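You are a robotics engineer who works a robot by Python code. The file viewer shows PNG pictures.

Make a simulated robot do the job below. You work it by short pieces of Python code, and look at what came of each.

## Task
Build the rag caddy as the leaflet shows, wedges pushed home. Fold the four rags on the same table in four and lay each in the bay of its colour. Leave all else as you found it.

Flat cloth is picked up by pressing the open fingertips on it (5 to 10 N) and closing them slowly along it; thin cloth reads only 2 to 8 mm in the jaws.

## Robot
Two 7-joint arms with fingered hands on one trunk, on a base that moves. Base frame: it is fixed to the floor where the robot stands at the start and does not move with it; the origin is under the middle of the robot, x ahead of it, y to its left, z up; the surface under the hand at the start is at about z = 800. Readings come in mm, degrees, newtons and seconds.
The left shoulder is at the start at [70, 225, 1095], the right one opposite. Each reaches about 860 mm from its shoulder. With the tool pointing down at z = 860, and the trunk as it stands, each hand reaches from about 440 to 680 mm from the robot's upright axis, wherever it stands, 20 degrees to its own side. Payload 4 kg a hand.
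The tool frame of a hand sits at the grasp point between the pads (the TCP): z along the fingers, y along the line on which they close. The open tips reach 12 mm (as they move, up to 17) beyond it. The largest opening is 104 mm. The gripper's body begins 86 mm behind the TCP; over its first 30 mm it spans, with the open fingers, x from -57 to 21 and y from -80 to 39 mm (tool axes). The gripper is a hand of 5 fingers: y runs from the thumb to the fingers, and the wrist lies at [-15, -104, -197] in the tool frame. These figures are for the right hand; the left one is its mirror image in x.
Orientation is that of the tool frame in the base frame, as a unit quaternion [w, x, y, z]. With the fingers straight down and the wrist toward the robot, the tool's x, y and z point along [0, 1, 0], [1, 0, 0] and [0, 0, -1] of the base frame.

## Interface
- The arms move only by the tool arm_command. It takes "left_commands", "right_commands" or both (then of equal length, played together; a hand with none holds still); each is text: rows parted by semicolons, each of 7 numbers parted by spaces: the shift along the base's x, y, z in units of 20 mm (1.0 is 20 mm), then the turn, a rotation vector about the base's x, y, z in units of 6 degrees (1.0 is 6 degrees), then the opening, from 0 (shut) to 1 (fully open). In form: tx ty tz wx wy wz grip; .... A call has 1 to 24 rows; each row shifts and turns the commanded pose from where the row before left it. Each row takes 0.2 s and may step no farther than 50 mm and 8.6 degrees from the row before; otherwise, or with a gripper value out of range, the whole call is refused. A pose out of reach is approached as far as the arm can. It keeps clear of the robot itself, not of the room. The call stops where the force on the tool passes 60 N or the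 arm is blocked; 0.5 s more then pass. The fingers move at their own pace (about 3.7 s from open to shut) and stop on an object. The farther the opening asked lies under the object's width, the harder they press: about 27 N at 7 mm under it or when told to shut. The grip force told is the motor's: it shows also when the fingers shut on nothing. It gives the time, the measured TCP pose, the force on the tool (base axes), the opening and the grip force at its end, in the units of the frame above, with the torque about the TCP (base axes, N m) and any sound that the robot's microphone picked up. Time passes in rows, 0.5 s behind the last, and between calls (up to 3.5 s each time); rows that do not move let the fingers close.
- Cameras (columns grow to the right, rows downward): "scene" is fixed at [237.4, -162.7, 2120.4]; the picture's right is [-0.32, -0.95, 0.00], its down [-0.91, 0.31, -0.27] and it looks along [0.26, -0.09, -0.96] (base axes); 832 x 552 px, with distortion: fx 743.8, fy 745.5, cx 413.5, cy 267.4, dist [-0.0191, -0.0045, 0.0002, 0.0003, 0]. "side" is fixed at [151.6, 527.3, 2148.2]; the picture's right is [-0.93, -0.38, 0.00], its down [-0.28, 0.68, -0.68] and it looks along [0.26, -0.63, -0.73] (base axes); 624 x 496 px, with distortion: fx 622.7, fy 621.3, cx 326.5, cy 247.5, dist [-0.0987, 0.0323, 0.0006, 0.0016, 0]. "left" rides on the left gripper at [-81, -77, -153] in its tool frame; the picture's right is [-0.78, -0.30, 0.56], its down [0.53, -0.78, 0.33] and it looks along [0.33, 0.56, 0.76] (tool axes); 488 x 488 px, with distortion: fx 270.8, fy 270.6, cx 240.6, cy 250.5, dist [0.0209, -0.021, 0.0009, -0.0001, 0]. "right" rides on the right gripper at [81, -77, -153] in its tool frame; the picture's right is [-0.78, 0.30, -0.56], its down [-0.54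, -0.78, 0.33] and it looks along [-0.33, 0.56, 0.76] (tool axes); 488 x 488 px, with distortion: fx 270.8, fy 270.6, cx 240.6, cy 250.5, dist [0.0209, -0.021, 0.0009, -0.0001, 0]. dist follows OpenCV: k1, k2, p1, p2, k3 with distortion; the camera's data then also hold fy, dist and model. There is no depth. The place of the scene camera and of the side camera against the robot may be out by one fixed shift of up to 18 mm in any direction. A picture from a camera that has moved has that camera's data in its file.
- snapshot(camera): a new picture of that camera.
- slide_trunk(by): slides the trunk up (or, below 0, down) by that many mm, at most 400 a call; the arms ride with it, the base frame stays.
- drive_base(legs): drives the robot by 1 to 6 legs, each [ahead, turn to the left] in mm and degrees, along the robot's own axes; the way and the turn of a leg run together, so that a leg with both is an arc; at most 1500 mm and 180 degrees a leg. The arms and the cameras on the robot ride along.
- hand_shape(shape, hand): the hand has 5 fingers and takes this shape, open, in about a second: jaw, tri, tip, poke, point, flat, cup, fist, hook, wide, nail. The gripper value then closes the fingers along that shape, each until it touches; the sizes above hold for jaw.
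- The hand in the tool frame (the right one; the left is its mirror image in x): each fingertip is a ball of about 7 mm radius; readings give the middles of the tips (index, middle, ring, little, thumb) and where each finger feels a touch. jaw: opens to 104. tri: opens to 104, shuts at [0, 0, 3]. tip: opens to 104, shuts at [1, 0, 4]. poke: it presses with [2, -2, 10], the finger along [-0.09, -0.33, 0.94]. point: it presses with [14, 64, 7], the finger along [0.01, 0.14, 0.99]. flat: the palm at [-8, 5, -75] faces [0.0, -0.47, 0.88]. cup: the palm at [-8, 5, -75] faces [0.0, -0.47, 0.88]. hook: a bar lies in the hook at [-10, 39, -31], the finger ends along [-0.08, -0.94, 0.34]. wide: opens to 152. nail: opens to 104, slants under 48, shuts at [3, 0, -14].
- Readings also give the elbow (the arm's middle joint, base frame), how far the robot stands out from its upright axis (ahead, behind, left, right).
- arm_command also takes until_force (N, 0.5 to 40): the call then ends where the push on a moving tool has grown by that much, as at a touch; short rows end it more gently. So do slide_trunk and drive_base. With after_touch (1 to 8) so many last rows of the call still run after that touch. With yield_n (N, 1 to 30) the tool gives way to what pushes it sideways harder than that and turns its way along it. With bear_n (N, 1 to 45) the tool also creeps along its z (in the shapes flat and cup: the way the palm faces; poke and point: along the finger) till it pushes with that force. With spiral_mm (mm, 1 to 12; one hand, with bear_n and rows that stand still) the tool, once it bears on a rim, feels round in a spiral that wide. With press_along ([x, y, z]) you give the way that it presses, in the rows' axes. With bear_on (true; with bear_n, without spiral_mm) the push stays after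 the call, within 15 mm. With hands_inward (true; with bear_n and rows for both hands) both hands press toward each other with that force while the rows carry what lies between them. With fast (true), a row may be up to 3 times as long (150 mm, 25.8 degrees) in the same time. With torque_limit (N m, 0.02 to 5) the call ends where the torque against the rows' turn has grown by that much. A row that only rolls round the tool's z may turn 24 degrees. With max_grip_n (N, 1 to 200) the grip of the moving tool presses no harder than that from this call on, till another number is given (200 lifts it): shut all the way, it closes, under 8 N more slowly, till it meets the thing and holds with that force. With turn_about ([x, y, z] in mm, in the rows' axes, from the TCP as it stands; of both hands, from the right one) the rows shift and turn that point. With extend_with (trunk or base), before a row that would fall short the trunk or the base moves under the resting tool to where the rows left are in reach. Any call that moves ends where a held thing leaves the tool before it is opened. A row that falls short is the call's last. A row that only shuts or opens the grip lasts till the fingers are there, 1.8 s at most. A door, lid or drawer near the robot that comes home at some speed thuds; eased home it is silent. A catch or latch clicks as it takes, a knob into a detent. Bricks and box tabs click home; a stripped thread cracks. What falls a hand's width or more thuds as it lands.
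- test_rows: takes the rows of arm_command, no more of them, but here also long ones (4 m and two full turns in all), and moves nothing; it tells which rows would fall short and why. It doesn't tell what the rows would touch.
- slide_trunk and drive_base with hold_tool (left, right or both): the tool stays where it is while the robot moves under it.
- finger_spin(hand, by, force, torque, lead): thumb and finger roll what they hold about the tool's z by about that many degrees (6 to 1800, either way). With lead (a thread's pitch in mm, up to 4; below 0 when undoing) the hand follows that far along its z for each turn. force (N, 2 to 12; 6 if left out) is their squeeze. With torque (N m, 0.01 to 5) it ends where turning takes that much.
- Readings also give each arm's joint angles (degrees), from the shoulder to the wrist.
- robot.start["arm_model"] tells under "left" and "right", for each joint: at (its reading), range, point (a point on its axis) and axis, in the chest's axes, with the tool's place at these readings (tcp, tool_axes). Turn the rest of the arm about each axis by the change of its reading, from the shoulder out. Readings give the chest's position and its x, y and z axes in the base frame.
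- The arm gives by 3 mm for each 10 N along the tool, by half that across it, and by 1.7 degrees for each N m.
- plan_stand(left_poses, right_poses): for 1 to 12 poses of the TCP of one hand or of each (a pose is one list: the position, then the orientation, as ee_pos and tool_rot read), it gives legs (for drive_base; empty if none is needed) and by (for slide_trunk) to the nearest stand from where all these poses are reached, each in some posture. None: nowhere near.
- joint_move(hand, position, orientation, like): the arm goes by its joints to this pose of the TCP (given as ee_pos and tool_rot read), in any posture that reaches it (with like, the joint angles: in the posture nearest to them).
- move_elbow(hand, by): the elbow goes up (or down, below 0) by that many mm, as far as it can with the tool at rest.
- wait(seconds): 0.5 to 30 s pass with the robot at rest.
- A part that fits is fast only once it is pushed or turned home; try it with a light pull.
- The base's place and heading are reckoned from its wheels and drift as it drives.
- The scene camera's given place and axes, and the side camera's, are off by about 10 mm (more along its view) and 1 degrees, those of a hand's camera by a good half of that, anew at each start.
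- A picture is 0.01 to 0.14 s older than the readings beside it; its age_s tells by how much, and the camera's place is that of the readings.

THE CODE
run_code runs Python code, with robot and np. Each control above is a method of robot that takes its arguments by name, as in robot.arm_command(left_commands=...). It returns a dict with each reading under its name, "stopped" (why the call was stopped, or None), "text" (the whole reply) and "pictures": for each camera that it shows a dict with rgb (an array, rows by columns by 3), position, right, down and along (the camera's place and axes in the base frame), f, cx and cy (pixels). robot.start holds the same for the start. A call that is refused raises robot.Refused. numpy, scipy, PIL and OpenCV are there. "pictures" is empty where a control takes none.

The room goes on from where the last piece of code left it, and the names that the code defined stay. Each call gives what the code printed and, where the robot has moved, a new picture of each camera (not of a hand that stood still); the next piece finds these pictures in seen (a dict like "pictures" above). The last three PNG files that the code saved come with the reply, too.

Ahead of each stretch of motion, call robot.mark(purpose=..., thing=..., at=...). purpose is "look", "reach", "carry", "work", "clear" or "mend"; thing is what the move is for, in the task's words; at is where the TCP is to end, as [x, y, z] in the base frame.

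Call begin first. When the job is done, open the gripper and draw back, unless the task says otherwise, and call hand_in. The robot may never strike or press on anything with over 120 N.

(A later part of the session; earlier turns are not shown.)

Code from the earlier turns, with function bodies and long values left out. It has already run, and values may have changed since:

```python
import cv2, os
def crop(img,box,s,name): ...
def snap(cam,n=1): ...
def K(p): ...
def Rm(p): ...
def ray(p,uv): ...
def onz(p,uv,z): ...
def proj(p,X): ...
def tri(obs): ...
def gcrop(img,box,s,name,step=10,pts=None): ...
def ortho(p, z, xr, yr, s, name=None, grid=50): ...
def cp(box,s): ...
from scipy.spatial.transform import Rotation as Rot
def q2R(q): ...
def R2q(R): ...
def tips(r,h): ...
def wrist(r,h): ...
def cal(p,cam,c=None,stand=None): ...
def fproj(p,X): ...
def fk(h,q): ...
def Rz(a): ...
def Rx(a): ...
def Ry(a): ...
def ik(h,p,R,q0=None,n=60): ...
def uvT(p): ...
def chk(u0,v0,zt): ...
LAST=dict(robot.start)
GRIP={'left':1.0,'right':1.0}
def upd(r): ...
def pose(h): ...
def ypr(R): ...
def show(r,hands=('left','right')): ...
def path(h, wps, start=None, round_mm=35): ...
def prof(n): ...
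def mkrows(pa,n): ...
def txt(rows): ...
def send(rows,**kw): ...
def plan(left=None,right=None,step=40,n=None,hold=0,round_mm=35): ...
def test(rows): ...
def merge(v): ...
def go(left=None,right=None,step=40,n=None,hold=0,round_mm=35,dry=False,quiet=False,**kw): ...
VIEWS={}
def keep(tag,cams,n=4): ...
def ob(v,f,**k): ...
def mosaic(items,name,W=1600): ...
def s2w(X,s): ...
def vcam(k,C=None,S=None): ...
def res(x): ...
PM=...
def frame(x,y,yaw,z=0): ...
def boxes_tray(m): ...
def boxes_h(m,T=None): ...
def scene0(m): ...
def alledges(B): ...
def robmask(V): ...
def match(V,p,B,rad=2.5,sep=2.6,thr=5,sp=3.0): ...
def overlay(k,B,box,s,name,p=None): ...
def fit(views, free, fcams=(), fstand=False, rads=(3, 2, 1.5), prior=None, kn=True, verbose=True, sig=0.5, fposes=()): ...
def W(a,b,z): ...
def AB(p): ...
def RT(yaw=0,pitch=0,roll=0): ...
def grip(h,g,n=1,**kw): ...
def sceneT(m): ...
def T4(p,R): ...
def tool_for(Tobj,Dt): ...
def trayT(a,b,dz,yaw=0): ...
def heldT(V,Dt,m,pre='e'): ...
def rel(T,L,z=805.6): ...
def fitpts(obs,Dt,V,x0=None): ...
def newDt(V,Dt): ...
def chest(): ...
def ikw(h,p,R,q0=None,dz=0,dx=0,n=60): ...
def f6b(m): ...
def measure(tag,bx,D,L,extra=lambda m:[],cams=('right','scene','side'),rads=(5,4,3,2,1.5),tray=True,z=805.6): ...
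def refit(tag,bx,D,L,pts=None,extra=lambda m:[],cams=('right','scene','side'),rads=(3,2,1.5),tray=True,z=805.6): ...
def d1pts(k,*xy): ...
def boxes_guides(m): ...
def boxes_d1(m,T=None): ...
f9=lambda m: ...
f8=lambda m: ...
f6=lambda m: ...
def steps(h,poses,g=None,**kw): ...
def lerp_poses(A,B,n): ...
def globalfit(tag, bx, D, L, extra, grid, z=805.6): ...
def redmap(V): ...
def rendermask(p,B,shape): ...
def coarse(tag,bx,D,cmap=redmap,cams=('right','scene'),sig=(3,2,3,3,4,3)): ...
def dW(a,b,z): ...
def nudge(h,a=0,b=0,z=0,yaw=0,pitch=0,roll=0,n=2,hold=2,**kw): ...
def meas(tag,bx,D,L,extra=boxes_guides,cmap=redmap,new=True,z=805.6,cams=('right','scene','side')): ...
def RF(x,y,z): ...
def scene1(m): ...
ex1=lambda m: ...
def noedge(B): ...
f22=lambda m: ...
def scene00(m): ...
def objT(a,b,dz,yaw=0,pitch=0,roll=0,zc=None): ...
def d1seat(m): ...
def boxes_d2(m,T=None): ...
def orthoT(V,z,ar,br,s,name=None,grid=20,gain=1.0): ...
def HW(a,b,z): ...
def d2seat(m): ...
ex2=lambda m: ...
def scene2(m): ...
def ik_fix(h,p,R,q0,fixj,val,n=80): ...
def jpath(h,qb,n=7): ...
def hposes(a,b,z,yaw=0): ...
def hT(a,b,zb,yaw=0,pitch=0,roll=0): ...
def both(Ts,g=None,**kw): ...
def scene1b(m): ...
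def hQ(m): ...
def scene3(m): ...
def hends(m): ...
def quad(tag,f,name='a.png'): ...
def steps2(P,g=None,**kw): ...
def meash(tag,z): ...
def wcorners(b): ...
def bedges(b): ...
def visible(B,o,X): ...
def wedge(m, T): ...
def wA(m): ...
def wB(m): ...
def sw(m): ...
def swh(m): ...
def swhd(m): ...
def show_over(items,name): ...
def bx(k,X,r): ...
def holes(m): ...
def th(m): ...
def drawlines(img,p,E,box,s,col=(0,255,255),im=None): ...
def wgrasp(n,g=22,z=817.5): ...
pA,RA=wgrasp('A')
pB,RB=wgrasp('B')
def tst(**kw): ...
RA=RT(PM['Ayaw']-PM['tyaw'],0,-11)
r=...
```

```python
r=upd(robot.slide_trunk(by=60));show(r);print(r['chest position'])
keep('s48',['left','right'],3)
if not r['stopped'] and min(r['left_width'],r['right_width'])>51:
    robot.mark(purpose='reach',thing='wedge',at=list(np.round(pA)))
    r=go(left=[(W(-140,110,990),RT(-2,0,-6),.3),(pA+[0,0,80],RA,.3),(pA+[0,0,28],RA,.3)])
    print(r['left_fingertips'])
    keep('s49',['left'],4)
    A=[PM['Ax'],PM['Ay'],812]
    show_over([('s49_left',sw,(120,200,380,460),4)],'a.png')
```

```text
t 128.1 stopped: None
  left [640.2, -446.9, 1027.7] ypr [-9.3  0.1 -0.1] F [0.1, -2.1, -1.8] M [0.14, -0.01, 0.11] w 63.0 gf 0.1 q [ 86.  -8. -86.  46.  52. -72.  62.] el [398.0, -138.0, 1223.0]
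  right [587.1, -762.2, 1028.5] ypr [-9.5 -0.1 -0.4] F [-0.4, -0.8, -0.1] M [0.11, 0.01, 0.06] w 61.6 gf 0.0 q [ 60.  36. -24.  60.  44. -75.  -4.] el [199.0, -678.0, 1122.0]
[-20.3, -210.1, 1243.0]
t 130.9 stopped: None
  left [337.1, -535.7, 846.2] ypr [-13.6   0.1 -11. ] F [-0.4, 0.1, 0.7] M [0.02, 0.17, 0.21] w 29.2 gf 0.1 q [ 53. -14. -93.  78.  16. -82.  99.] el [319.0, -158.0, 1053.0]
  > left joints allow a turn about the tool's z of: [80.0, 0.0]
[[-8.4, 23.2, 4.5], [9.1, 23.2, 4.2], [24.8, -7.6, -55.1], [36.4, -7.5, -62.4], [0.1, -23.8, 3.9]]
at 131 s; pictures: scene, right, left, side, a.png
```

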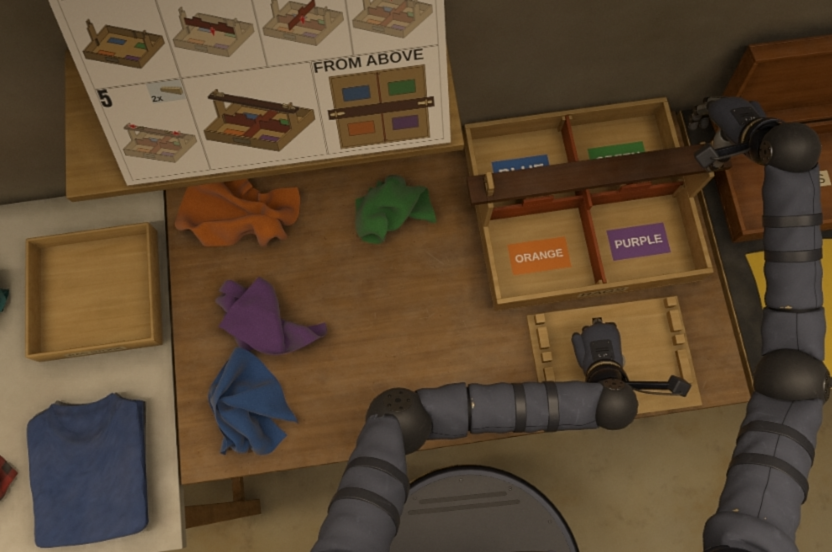

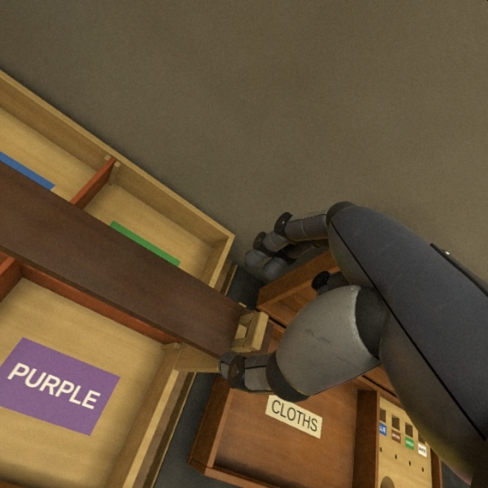

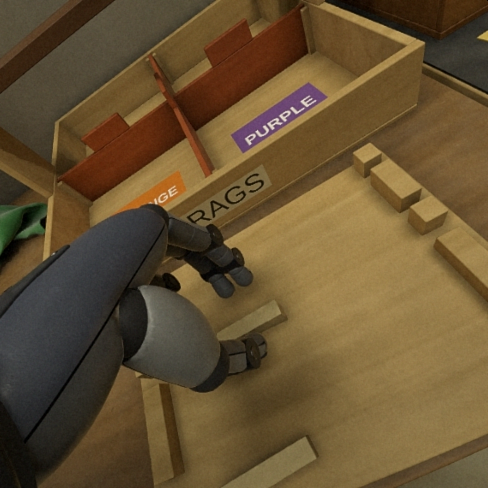

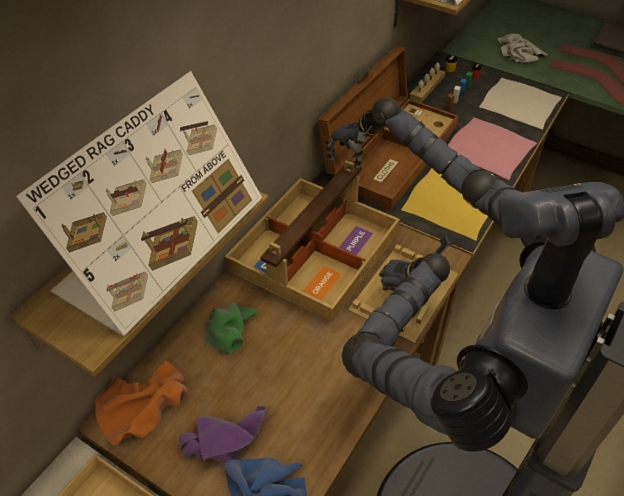

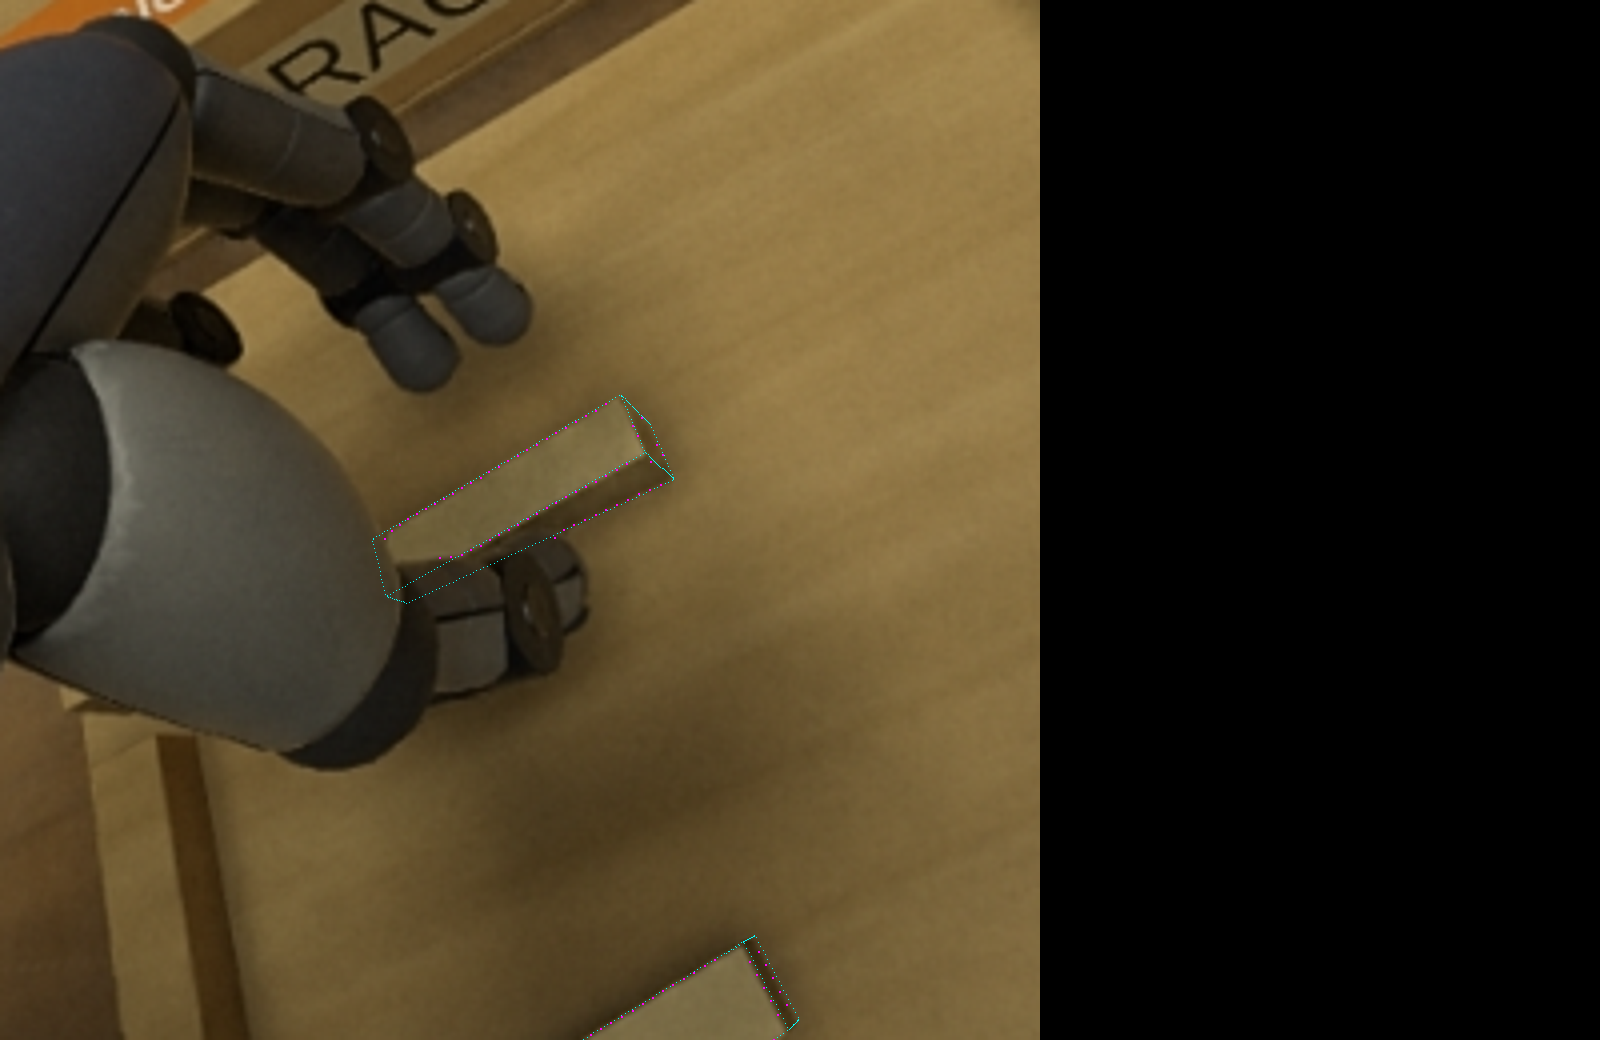

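```python
r=go(left=[(pA+[0,0,-0.3],RA,.3)],step=14,hold=0,quiet=True)
r=grip('left',0.07,2)
keep('s50',['left'],4)
show_over([('s50_left',sw,(180,220,320,360),7)],'a.png')
```

```text
t 133.5 stopped: None
  left [337.1, -536.6, 818.7] ypr [-12.9  -0.2 -11.2] F [-1.7, -0.7, 0.3] M [-0.18, -0.27, 0.08] w 10.1 gf 10.2 q [ 48. -15. -92.  74.  11. -80.  98.] el [302.0, -157.0, 1034.0]
  > left_mean force: [-1.07, -0.01, 2.17]
  > left_touch: [[-8.7, 6.6, 4.0], [10.5, 7.0, 4.8], -, -, [0.4, -5.6, 1.4]]
  > right_mean force: [-0.78, -1.93, -1.38]
  > left joints allow a turn about the tool's z of: [80.0, 0.0]
  tips [[-9.0, 11.1, 3.4], [7.9, 12.1, 2.6], [25.5, -6.6, -61.6], [36.5, -8.4, -68.0], [0.4, -11.3, 2.1]]
at 134 s; pictures: scene, left, side, a.png
```

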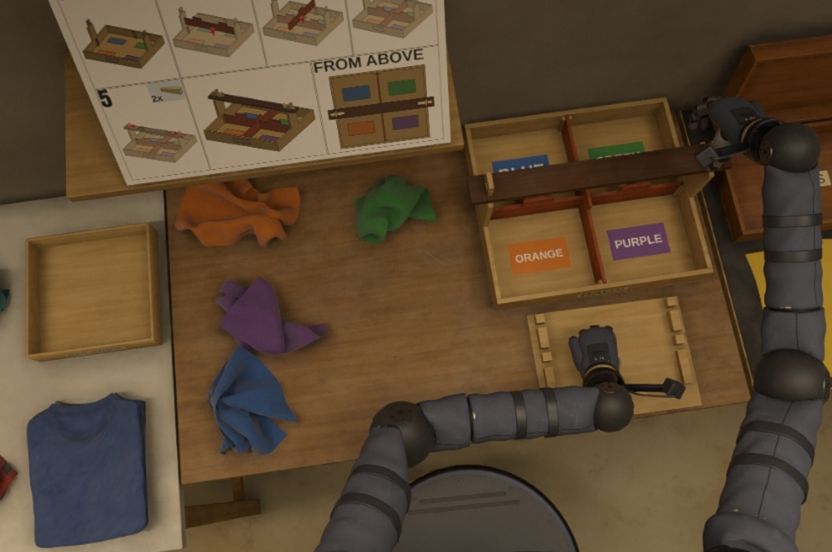

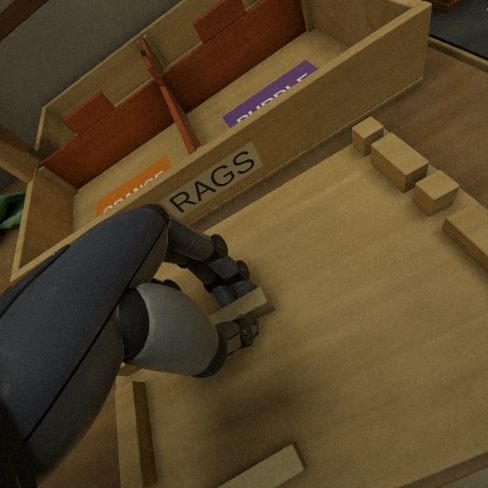

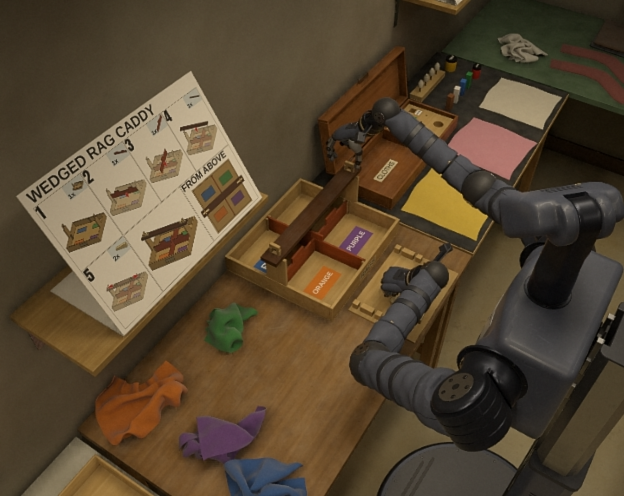

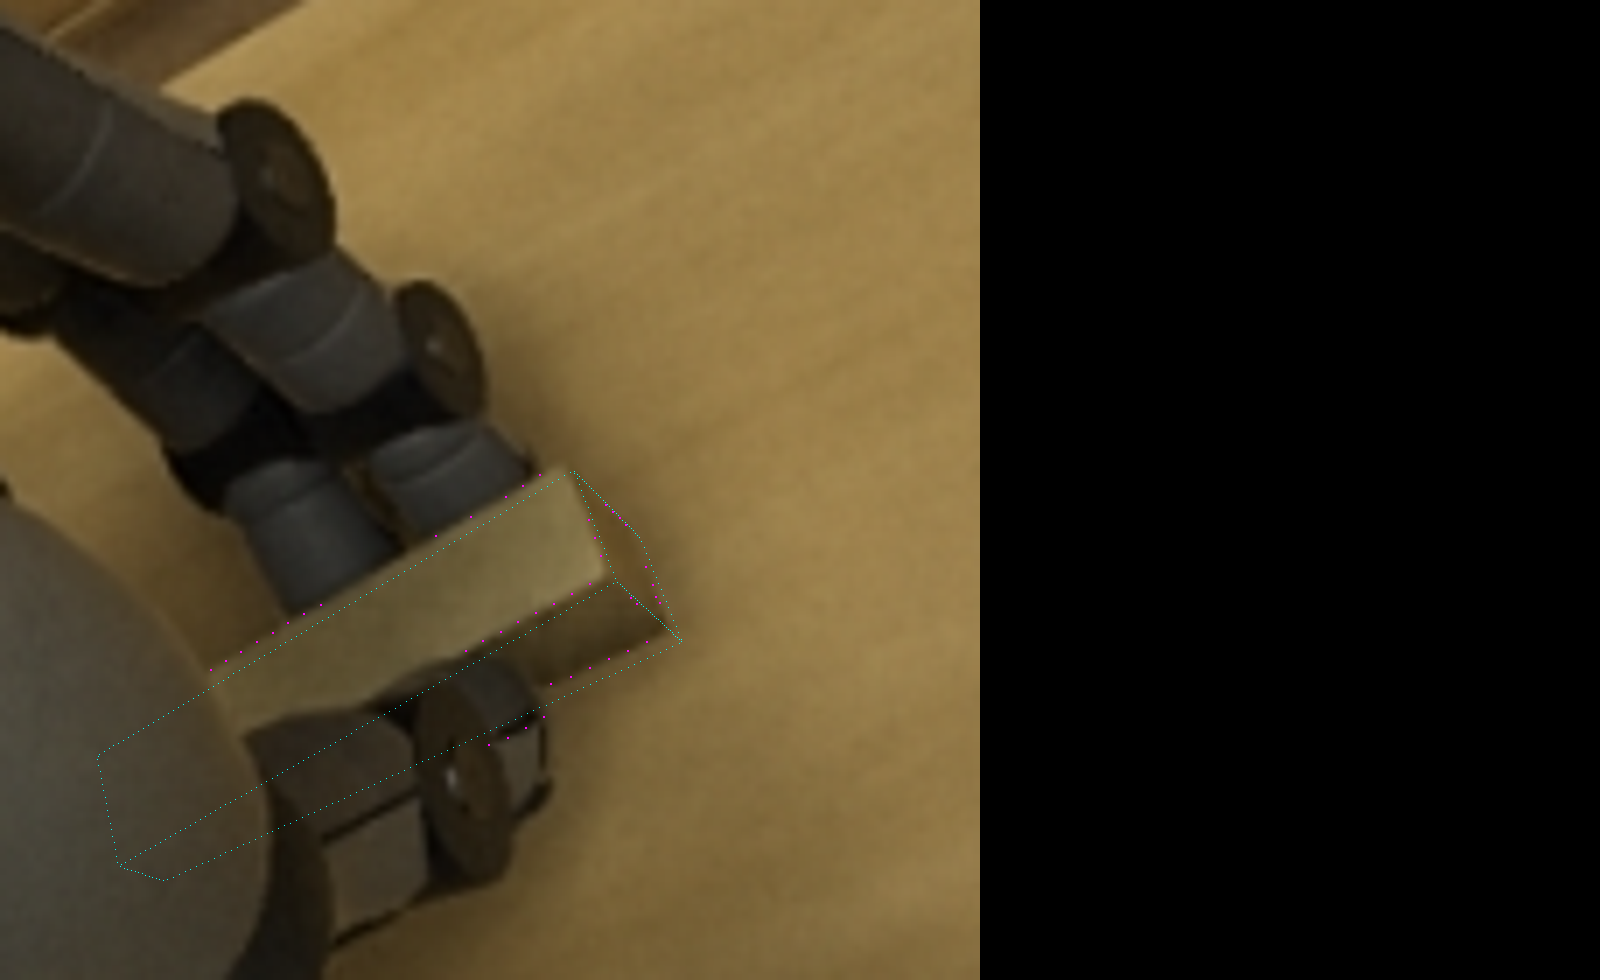

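```python
from matplotlib.path import Path as MP
THUMB=np.array([(0,488),(0,330),(140,205),(165,205),(160,262),(180,288),(200,304),(213,320),(228,319),(238,313),(250,312),(259,318),(261,336),(245,352),(228,358),(215,378),(195,380),(140,400),(60,488)])
def setmask(k):
    V=VIEWS[k];m=np.zeros((488,488),np.uint8);P=THUMB.copy()
    if V['cam']=='right': P[:,0]=481-P[:,0]+MOFF[0];P[:,1]+=MOFF[1]
    cv2.fillPoly(m,[P.astype(np.int32)],1);V['rm']=cv2.dilate(m,np.ones((3,3)))>0
MOFF=[0,0]
TIN={};WB=[np.eye(4)]
def toolT(h,rd=None):
    rd=rd or LAST;return T4(np.array(rd[h+'_ee_pos'],float),q2R(rd[h+'_tool_rot']))
def wT(m): return WB[0]@T4([m['fx'],m['fy'],m['fz']],Rz(m['fyaw'])@Rx(m['fpit'])@Ry(m['frol']))
def wH(m): return wedge(m,wT(m))
def measw(h,k,T0=None,free=('fx','fy','fz','fyaw','fpit','frol'),prior=None,more=(),rads=(3,2,1.5)):
    Tt=toolT(h,VIEWS[k]['read']);WB[0]=Tt@TIN[h] if T0 is None else T0
    PM.update(fx=0.,fy=0.,fz=0.,fyaw=0.,fpit=0.,frol=0.);setmask(k)
    fit([(k,wH)]+[(j,wH) for j in more],list(free),rads=rads,prior=prior or dict(fx=1,fy=1,fz=.6,fyaw=2,fpit=1.5,frol=3))
    T=wT(PM);TIN[h]=np.linalg.inv(Tt)@T;rep(T);return T
def rep(T):
    f=lambda y,x=0,z=0:np.round(Rz(-PM['tyaw'])@(T[:3,:3]@[x,y,z]+T[:3,3]-[PM['tx'],PM['ty'],0]),1)
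    print('  wedge bottom: tip',f(30),'butt',f(-30),'roll',round(np.degrees(np.arcsin(T[2,0])),1))
T=measw('left','s50_left',frame(PM['Ax'],PM['Ay'],PM['Ayaw'],PM['wz']),prior=dict(fx=2,fy=1,fz=.2,fyaw=2,fpit=.5,frol=2))
print(np.round(TIN['left'],3))
show_over([('s50_left',wH,(180,250,320,360),7)],'a.png')
```

```text
fx=1.72(0.20) fy=0.68(0.16) fz=0.02(0.20) fyaw=-0.43(0.38) fpit=0.26(0.41) frol=-1.01(0.65)
[('s50_left', 42, 0.1)]
  wedge bottom: tip [-280.3   61.5  803.4] butt [-284.7    1.6  803.1] roll 1.0
[[-0.   1.  -0.2 12.2]
 [ 1.   0.  -0.   1.5]
 [-0.  -0.2 -1.  13.4]
 [ 0.   0.   0.   1. ]]
at 134 s; pictures: a.png
```

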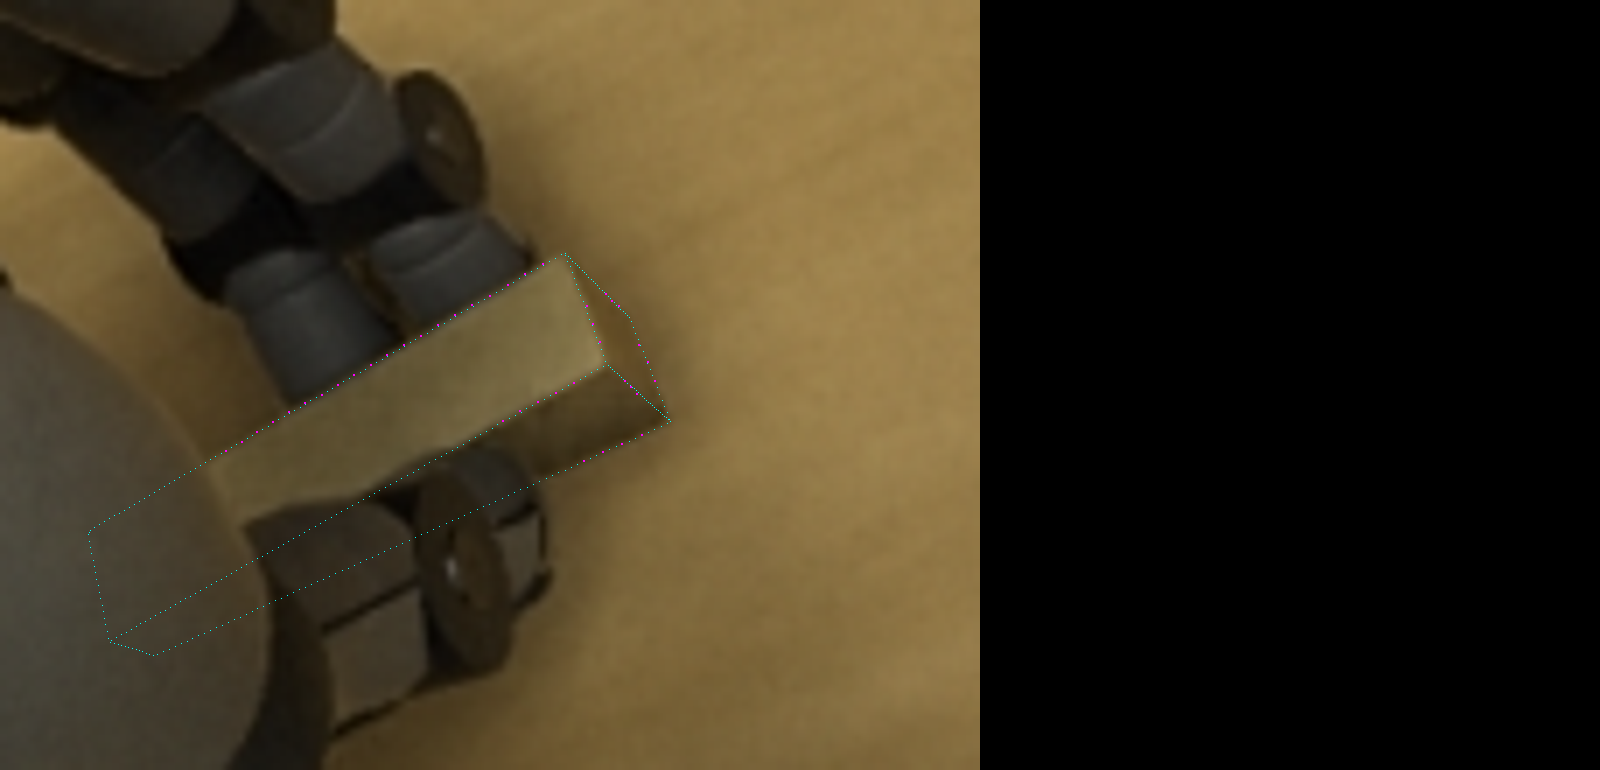

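```python
def wtarget(s,gap,dz,a=0.3):  # tip 'gap' mm before the tenon's inner face, bottom dz over the handle
    p=W(a,s*(185.7-gap-30),974+dz);return T4(p,Rz(PM['tyaw']+(0 if s>0 else 180)))
def toolfor(h,T):
    X=T@np.linalg.inv(TIN[h]);return X[:3,3],X[:3,:3]
def keypts(h,p,R):
    s=1 if h=='right' else -1
    return np.array([p+R@np.array(v) for v in [(0,0,0),(81*s,-77,-153),(-15*s,-104,-197),(-20*s,0,-80),(-20*s,-50,-130),(40*s,-90,-175)]])
def spacing(rows):
    P={h:pose(h) for h in('left','right')};out=[]
    for i in range(len(next(iter(rows.values())))):
        for h in rows:
            r=rows[h][i];P[h]=(P[h][0]+np.array(r[:3])*20,Rot.from_rotvec(np.radians(np.array(r[3:6])*6)).as_matrix()@P[h][1])
        a=keypts('left',*P['left']);b=keypts('right',*P['right']);out.append(int(np.linalg.norm(a[:,None]-b[None],axis=2).min()))
    return out
pL,RL=toolfor('left',wtarget(1,10,5));print(AB(pL),ypr(RL))
p0,R0=pose('left')
wl=[(p0+[0,0,45],R0),(W(-170,105,965),RL),(W(-70,135,1012),RL),(pL+[0,0,16],RL),(pL,RL)]
wr=[(W(-120,-165,1015),RT(),.3),(W(-290,-110,965),RT(3),.3),(pB+[0,-10,75],RB,.3),(pB+[0,0,28],RB,.3)]
rows=plan(wl,wr);print(len(rows['left']),spacing(rows));print(test(rows))
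```

```text
[ -0.9 136.4 994.5] [ -8.6   0.8 -11.4]
15 [321, 269, 215, 163, 117, 97, 116, 160, 196, 236, 274, 307, 344, 374, 379]
right hand would fall short: row 12, 13 (row 12: joint 4 at its end (1 is at the shoulder); short by 8.0 mm and 0.0 degrees; the last pose is in reach with the trunk moved by 50.0 mm; with extend_with the robot looks for a place from which the rows are in reach)
left fingertips at the last pose, as now bent (base frame): [[645.0, -482.0, 992.0], [649.0, -464.0, 989.0], [635.0, -433.0, 1050.0], [637.0, -421.0, 1054.0], [625.0, -469.0, 992.0]]
right fingertips at the last pose, as now bent (base frame): [[297.0, -479.0, 841.0], [295.0, -497.0, 841.0], [249.0, -510.0, 900.0], [248.0, -521.0, 907.0], [221.0, -482.0, 842.0]]
at 134 s; pictures: scene, side
```

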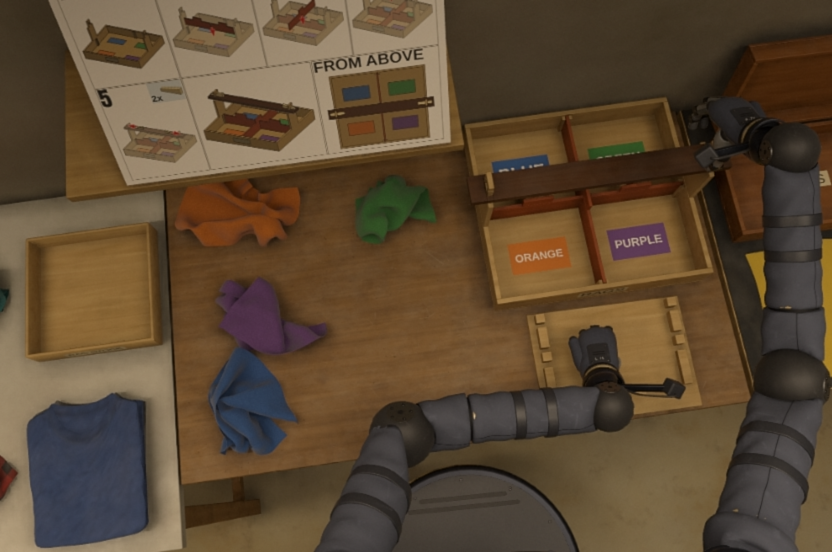

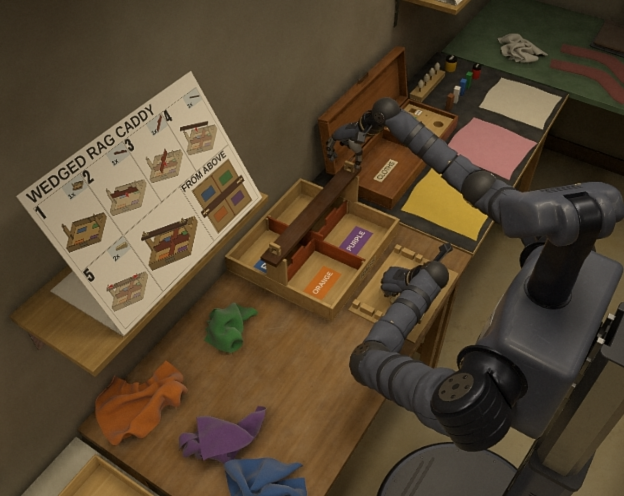

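```python
def stagger(a,b,da=0,db=0):
    ra=plan(left=a)['left'] if a else None;rb=plan(right=b)['right'] if b else None
    ra=[[0]*6+[GRIP['left']]]*da+ra;rb=[[0]*6+[GRIP['right']]]*db+rb;n=max(len(ra),len(rb))
    ra+=[[0]*6+[ra[-1][6]]]*(n-len(ra));rb+=[[0]*6+[rb[-1][6]]]*(n-len(rb));return {'left':ra,'right':rb}
wr=[(W(-120,-165,1005),RT(),.3),(W(-280,-70,915),RT(3),.3),(pB+[10,-8,50],RB,.3),(pB+[0,0,26],RB,.3)]
rows=stagger(wl,wr,0,3);print(len(rows['left']),spacing(rows));t=test(rows);print(t)
```

```text
17 [339, 315, 285, 238, 186, 154, 138, 150, 191, 243, 291, 316, 323, 334, 348, 366, 381]
every row is in reach
left fingertips at the last pose, as now bent (base frame): [[645.0, -481.0, 991.0], [649.0, -464.0, 989.0], [635.0, -433.0, 1050.0], [637.0, -421.0, 1053.0], [625.0, -469.0, 992.0]]
right fingertips at the last pose, as now bent (base frame): [[297.0, -480.0, 839.0], [295.0, -498.0, 839.0], [249.0, -510.0, 898.0], [248.0, -521.0, 905.0], [221.0, -482.0, 841.0]]
at 134 s; pictures: scene, side
```

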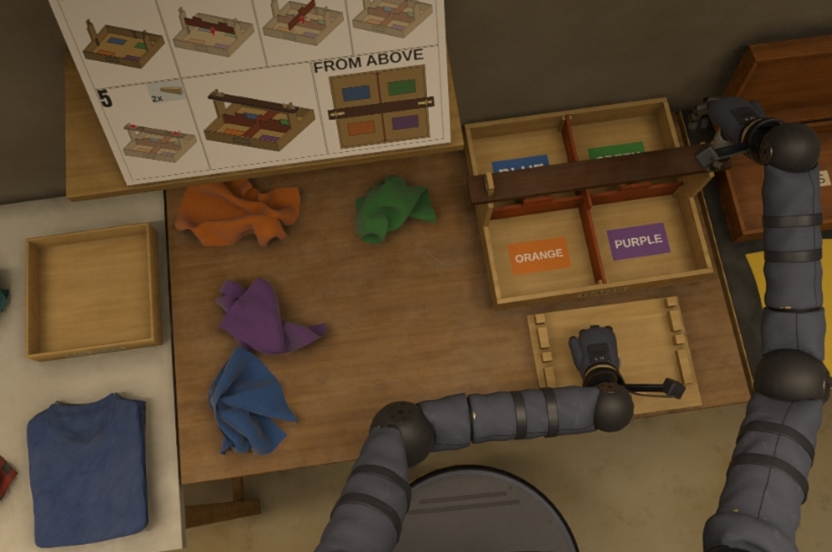

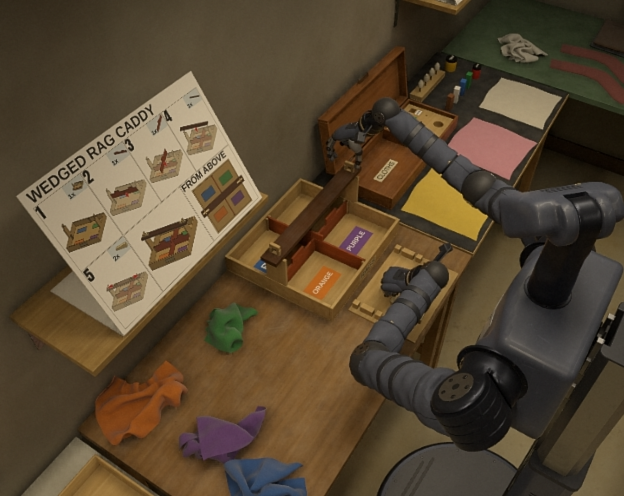

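```python
robot.mark(purpose='carry',thing='wedge',at=list(np.round(pL)))
r=send(rows);show(r);print(r['left_fingertips'],r['right_fingertips'])
keep('s51',['left','right','scene','side'],4)
T=measw('left','s51_left')
def s3w(m): return scene3(m)+wH(m)
show_over([('s51_left',s3w,(150,200,370,420),4),('s51_right',wB,(170,250,310,390),5)],'a.png')
```

```text
t 137.4 stopped: None
  left [636.1, -470.4, 993.4] ypr [ -9.    1.  -11.2] F [-0.6, -0.9, -1.6] M [-0.04, -0.1, 0.08] w 9.7 gf 5.9 q [ 82.  -6. -85.  48.  52. -62.  68.] el [400.0, -127.0, 1196.0]
  right [258.7, -485.2, 843.9] ypr [-4.9  0.   0.2] F [-0.8, -0.3, -0.6] M [0.09, -0.11, 0.16] w 29.9 gf 0.0 q [-22.  40. -18. 140.   7. -70.  35.] el [-122.0, -629.0, 997.0]
  > left_touch: [[-8.4, 6.4, 4.1], [9.2, 6.1, 2.6], -, -, [0.5, -6.0, 3.0]]
  > left joints allow a turn about the tool's z of: [70.0, -20.0]
  > right joints allow a turn about the tool's z of: [90.0, -290.0]
[[-9.0, 11.1, 3.4], [9.1, 12.4, 2.5], [24.9, -5.0, -64.0], [37.2, -5.7, -69.6], [0.1, -11.9, 3.1]] [[9.6, 21.1, 4.3], [-9.2, 20.9, 3.6], [-25.4, -6.9, -54.9], [-36.0, -7.9, -61.9], [0.4, -24.1, 2.5]]
fx=-0.87(0.29) fy=-0.17(0.21) fz=-0.12(0.56) fyaw=-0.51(0.44) fpit=0.56(0.66) frol=-0.01(0.63)
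[('s51_left', 41, 0.11)]
  wedge bottom: tip [  0.  176.3 978.2] butt [ -0.9 116.3 977.4] roll -0.2
at 137 s; pictures: scene, right, left, side, a.png
```

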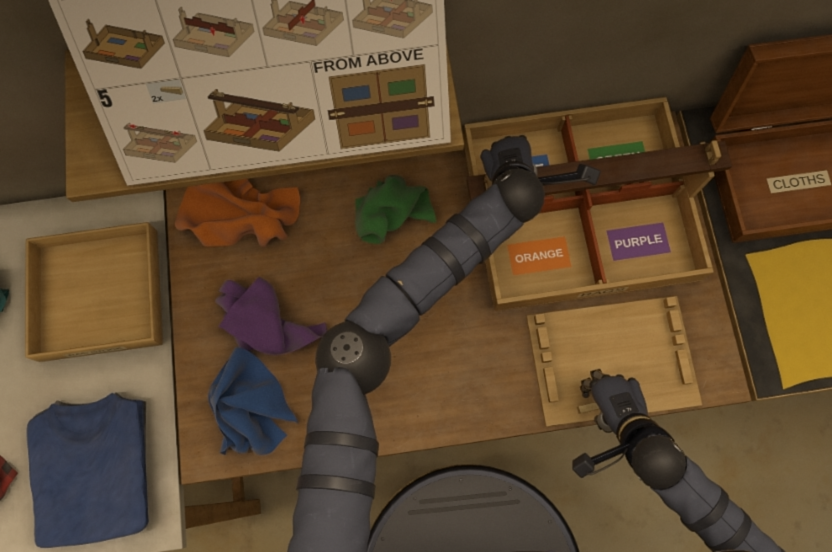

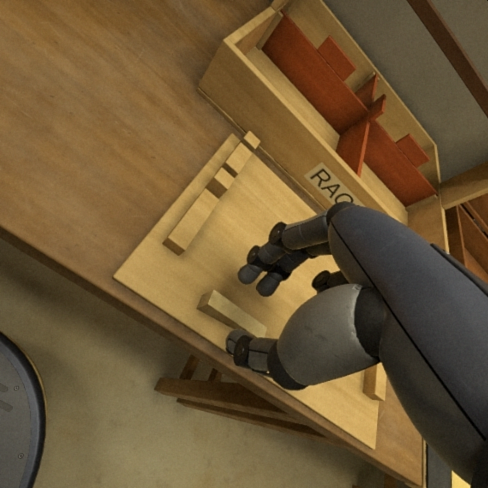

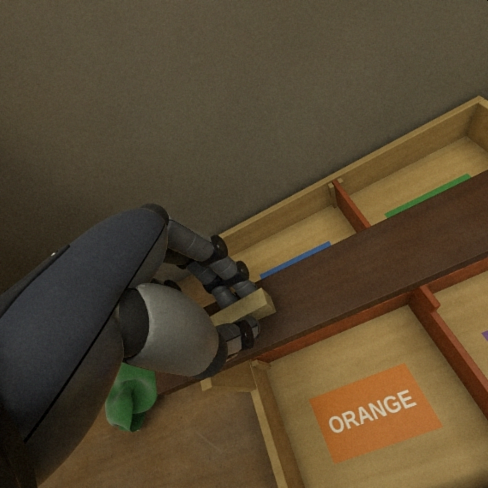

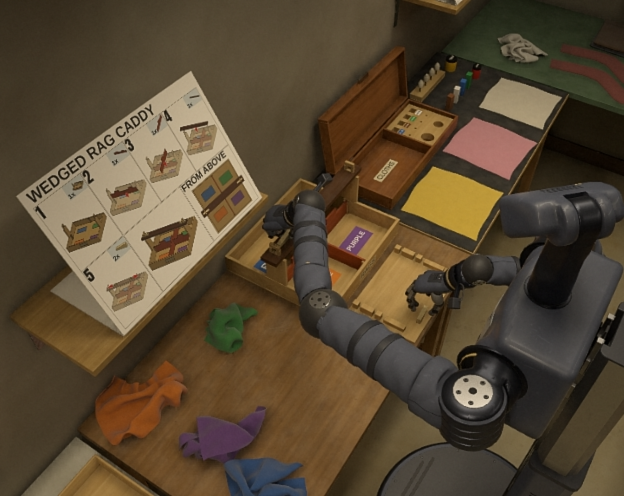

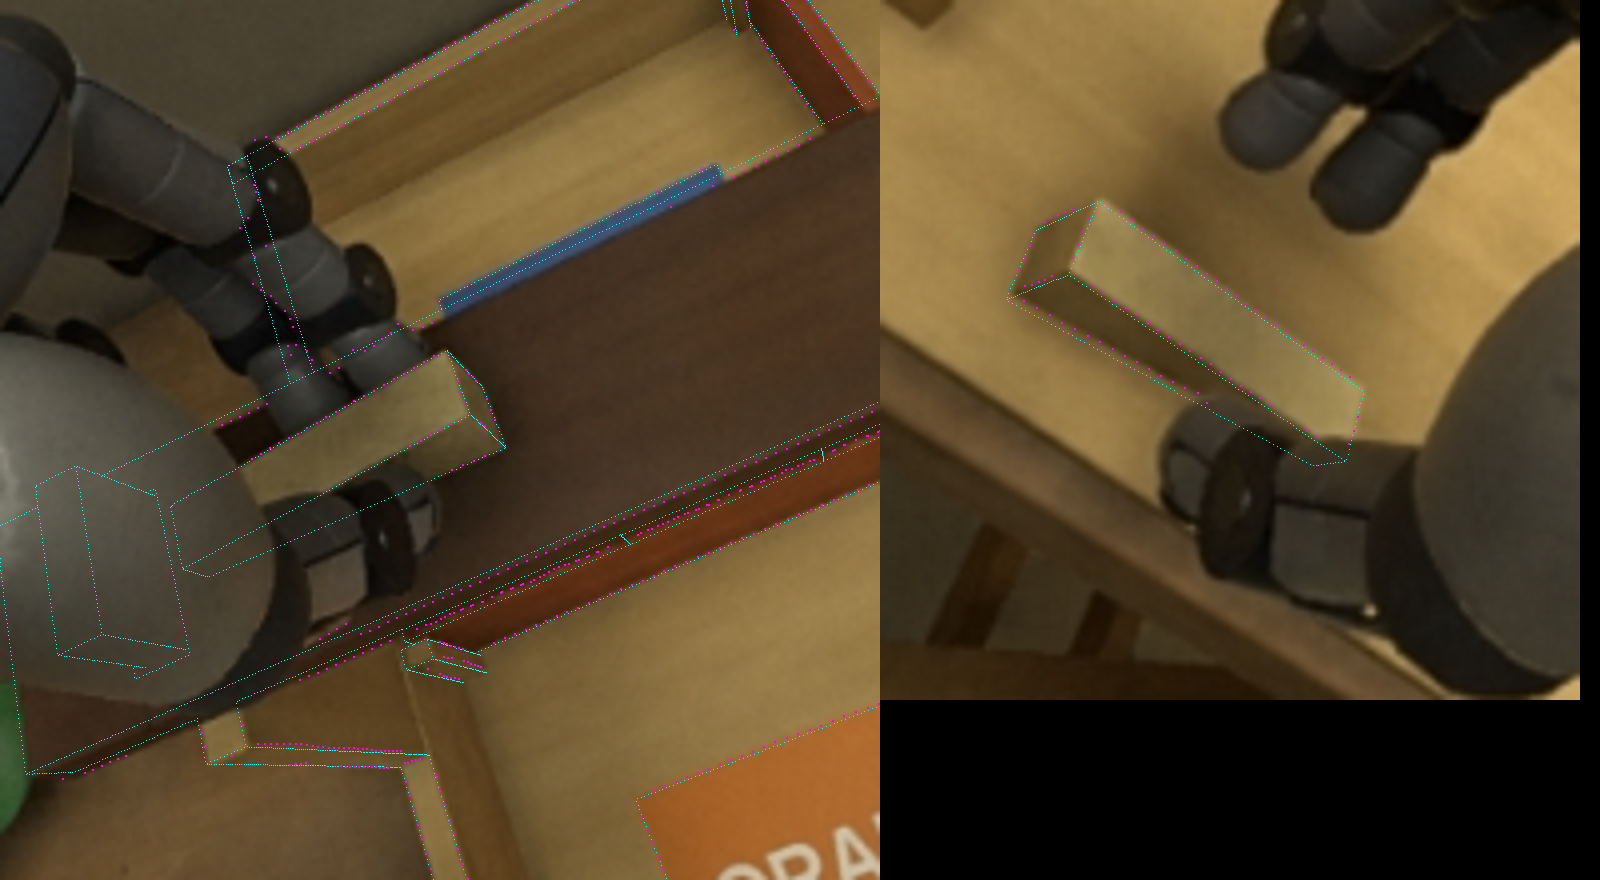

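```python
robot.mark(purpose='reach',thing='wedge',at=list(np.round(pB)))
r=go(right=[(pB+[0,0,-1.2],RB,.3)],step=14,hold=0,quiet=True)
r=grip('right',0.06,2)
keep('s52',['right'],4)
MOFF[:]=[2,2]
T=measw('right','s52_right',frame(PM['Bx'],PM['By'],PM['Byaw'],PM['wz']),prior=dict(fx=2,fy=1,fz=.2,fyaw=2,fpit=.5,frol=2),rads=(4,2.5,1.5))
show_over([('s52_right',wH,(170,250,310,360),7)],'a.png')
```

```text
t 140.4 stopped: None
  right [259.4, -484.8, 816.9] ypr [-4.3  0.   0.2] F [-5.4, -1.0, 3.0] M [0.31, -0.51, 0.23] w 15.1 gf 27.3 q [-23.  39. -19. 135.   5. -65.  34.] el [-127.0, -623.0, 995.0]
  > left_mean force: [-2.1, 0.01, -1.75]
  > left_touch: [[-9.0, 6.2, 3.5], [8.8, 6.1, 3.4], -, -, [-0.4, -6.0, 2.9]]
  > right_mean force: [-4.11, -1.5, 1.87]
  > right_touch: [[8.1, 9.1, 3.6], [-9.4, 7.9, 2.5], -, -, [2.1, -3.0, 0.9]]
  > right joints allow a turn about the tool's z of: [80.0, -280.0]
  tips [[8.4, 12.6, 3.2], [-10.4, 13.0, 2.3], [-24.5, -4.8, -64.9], [-36.8, -4.5, -70.4], [1.5, -7.7, 0.0]]
fx=0.72(0.47) fy=0.64(0.29) fz=0.01(0.20) fyaw=-2.73(0.97) fpit=0.18(0.45) frol=-1.37(1.36)
[('s52_right', 14, 0.24)]
  wedge bottom: tip [-369.4   21.7  803.3] butt [-371.7   81.6  803.1] roll 1.4
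at 140 s; pictures: scene, right, side, a.png
```

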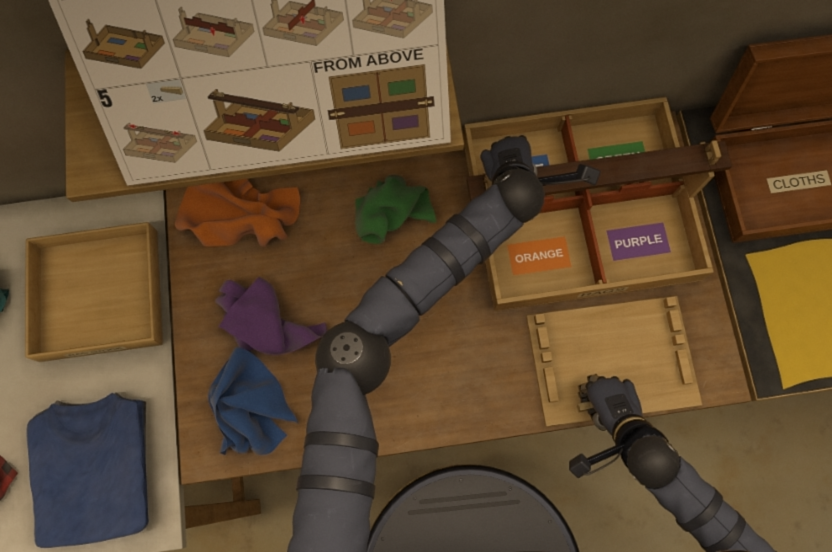

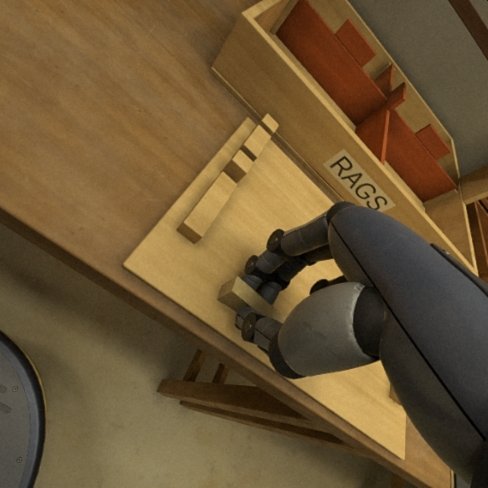

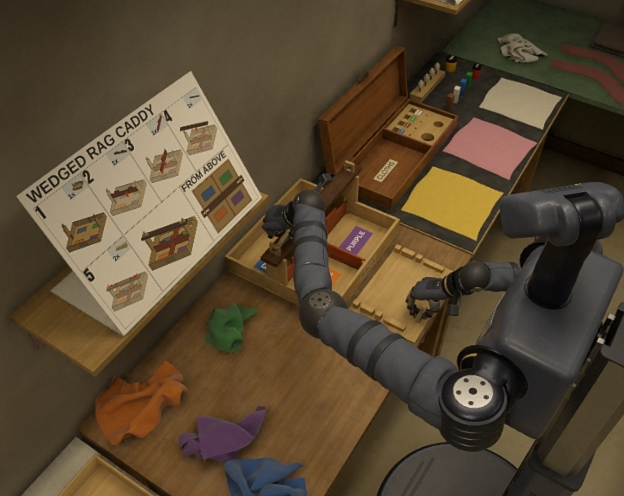

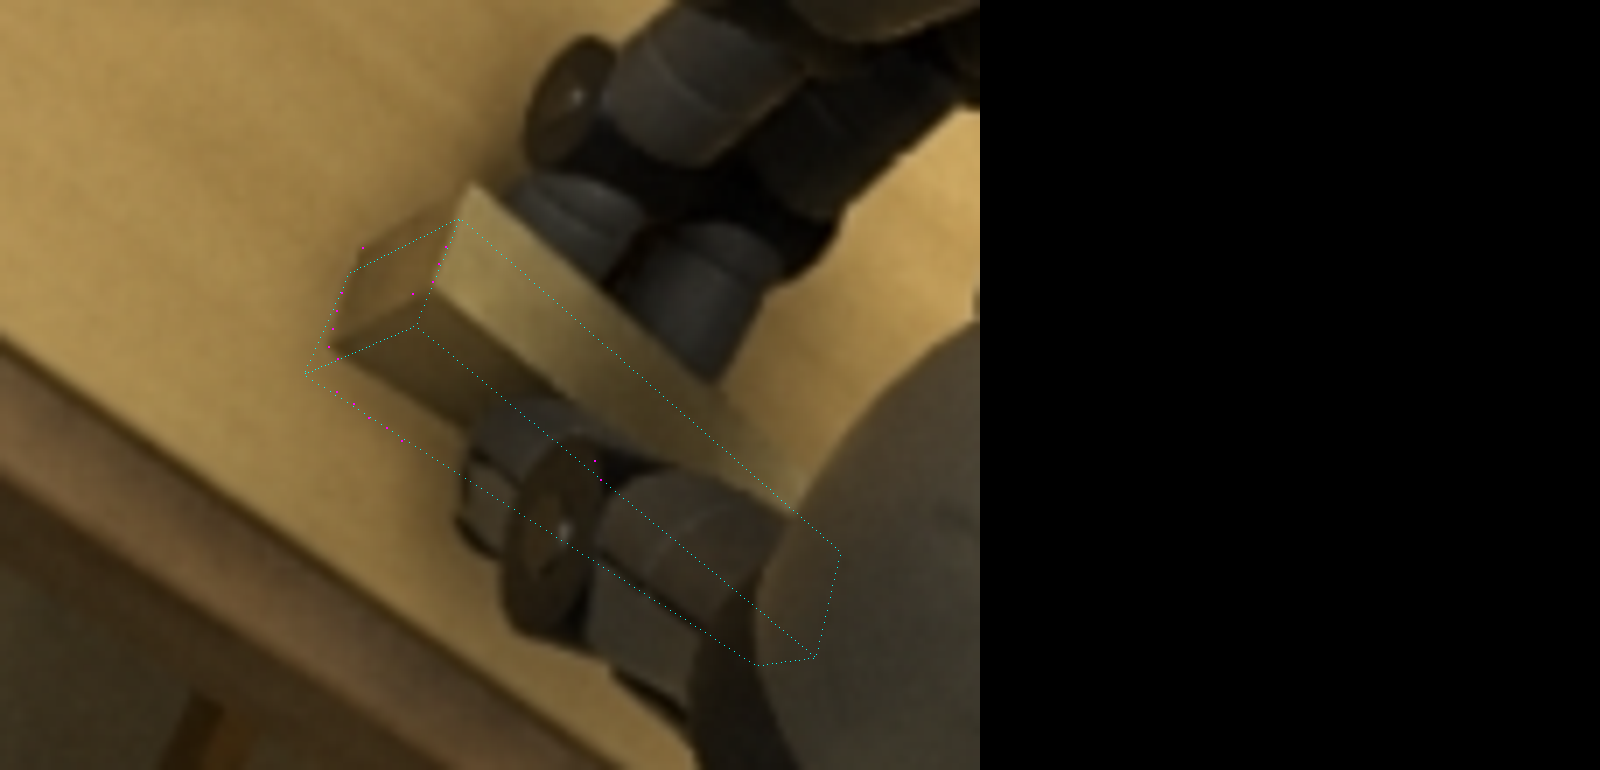

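```python
T=measw('right','s52_right',T@T4([-3.4,0,0],Rz(-1)),prior=dict(fx=2,fy=1,fz=.3,fyaw=2,fpit=.8,frol=2),rads=(2.5,2,1.5))
show_over([('s52_right',wH,(170,250,310,360),7)],'a.png')
pR,RR=toolfor('right',wtarget(-1,10,4));print(AB(pR),ypr(RR))
p0,R0=pose('right')
wr=[(p0+[0,0,40],R0),(W(-230,-20,915),RR),(W(-80,-120,1010),RR),(pR+[0,0,16],RR),(pR,RR)]
rows=plan(None,wr);print(len(rows['right']),spacing(rows));print(test(rows))
```

```text
fx=-0.89(0.24) fy=0.31(0.23) fz=0.02(0.29) fyaw=2.31(0.46) fpit=0.77(0.48) frol=-1.93(0.54)
[('s52_right', 64, 0.2)]
  wedge bottom: tip [-364.4   21.6  803.6] butt [-368.1   81.4  802.7] roll 3.3
[  -3.5 -136.7  991.7] [-7.8 -3.3  1. ]
14 [381, 354, 326, 300, 277, 255, 225, 200, 179, 165, 158, 149, 148, 150]
every row is in reach
right fingertips at the last pose, as now bent (base frame): [[602.0, -734.0, 988.0], [600.0, -752.0, 989.0], [576.0, -765.0, 1055.0], [574.0, -777.0, 1060.0], [580.0, -738.0, 990.0]]
at 140 s; pictures: scene, side, a.png
```

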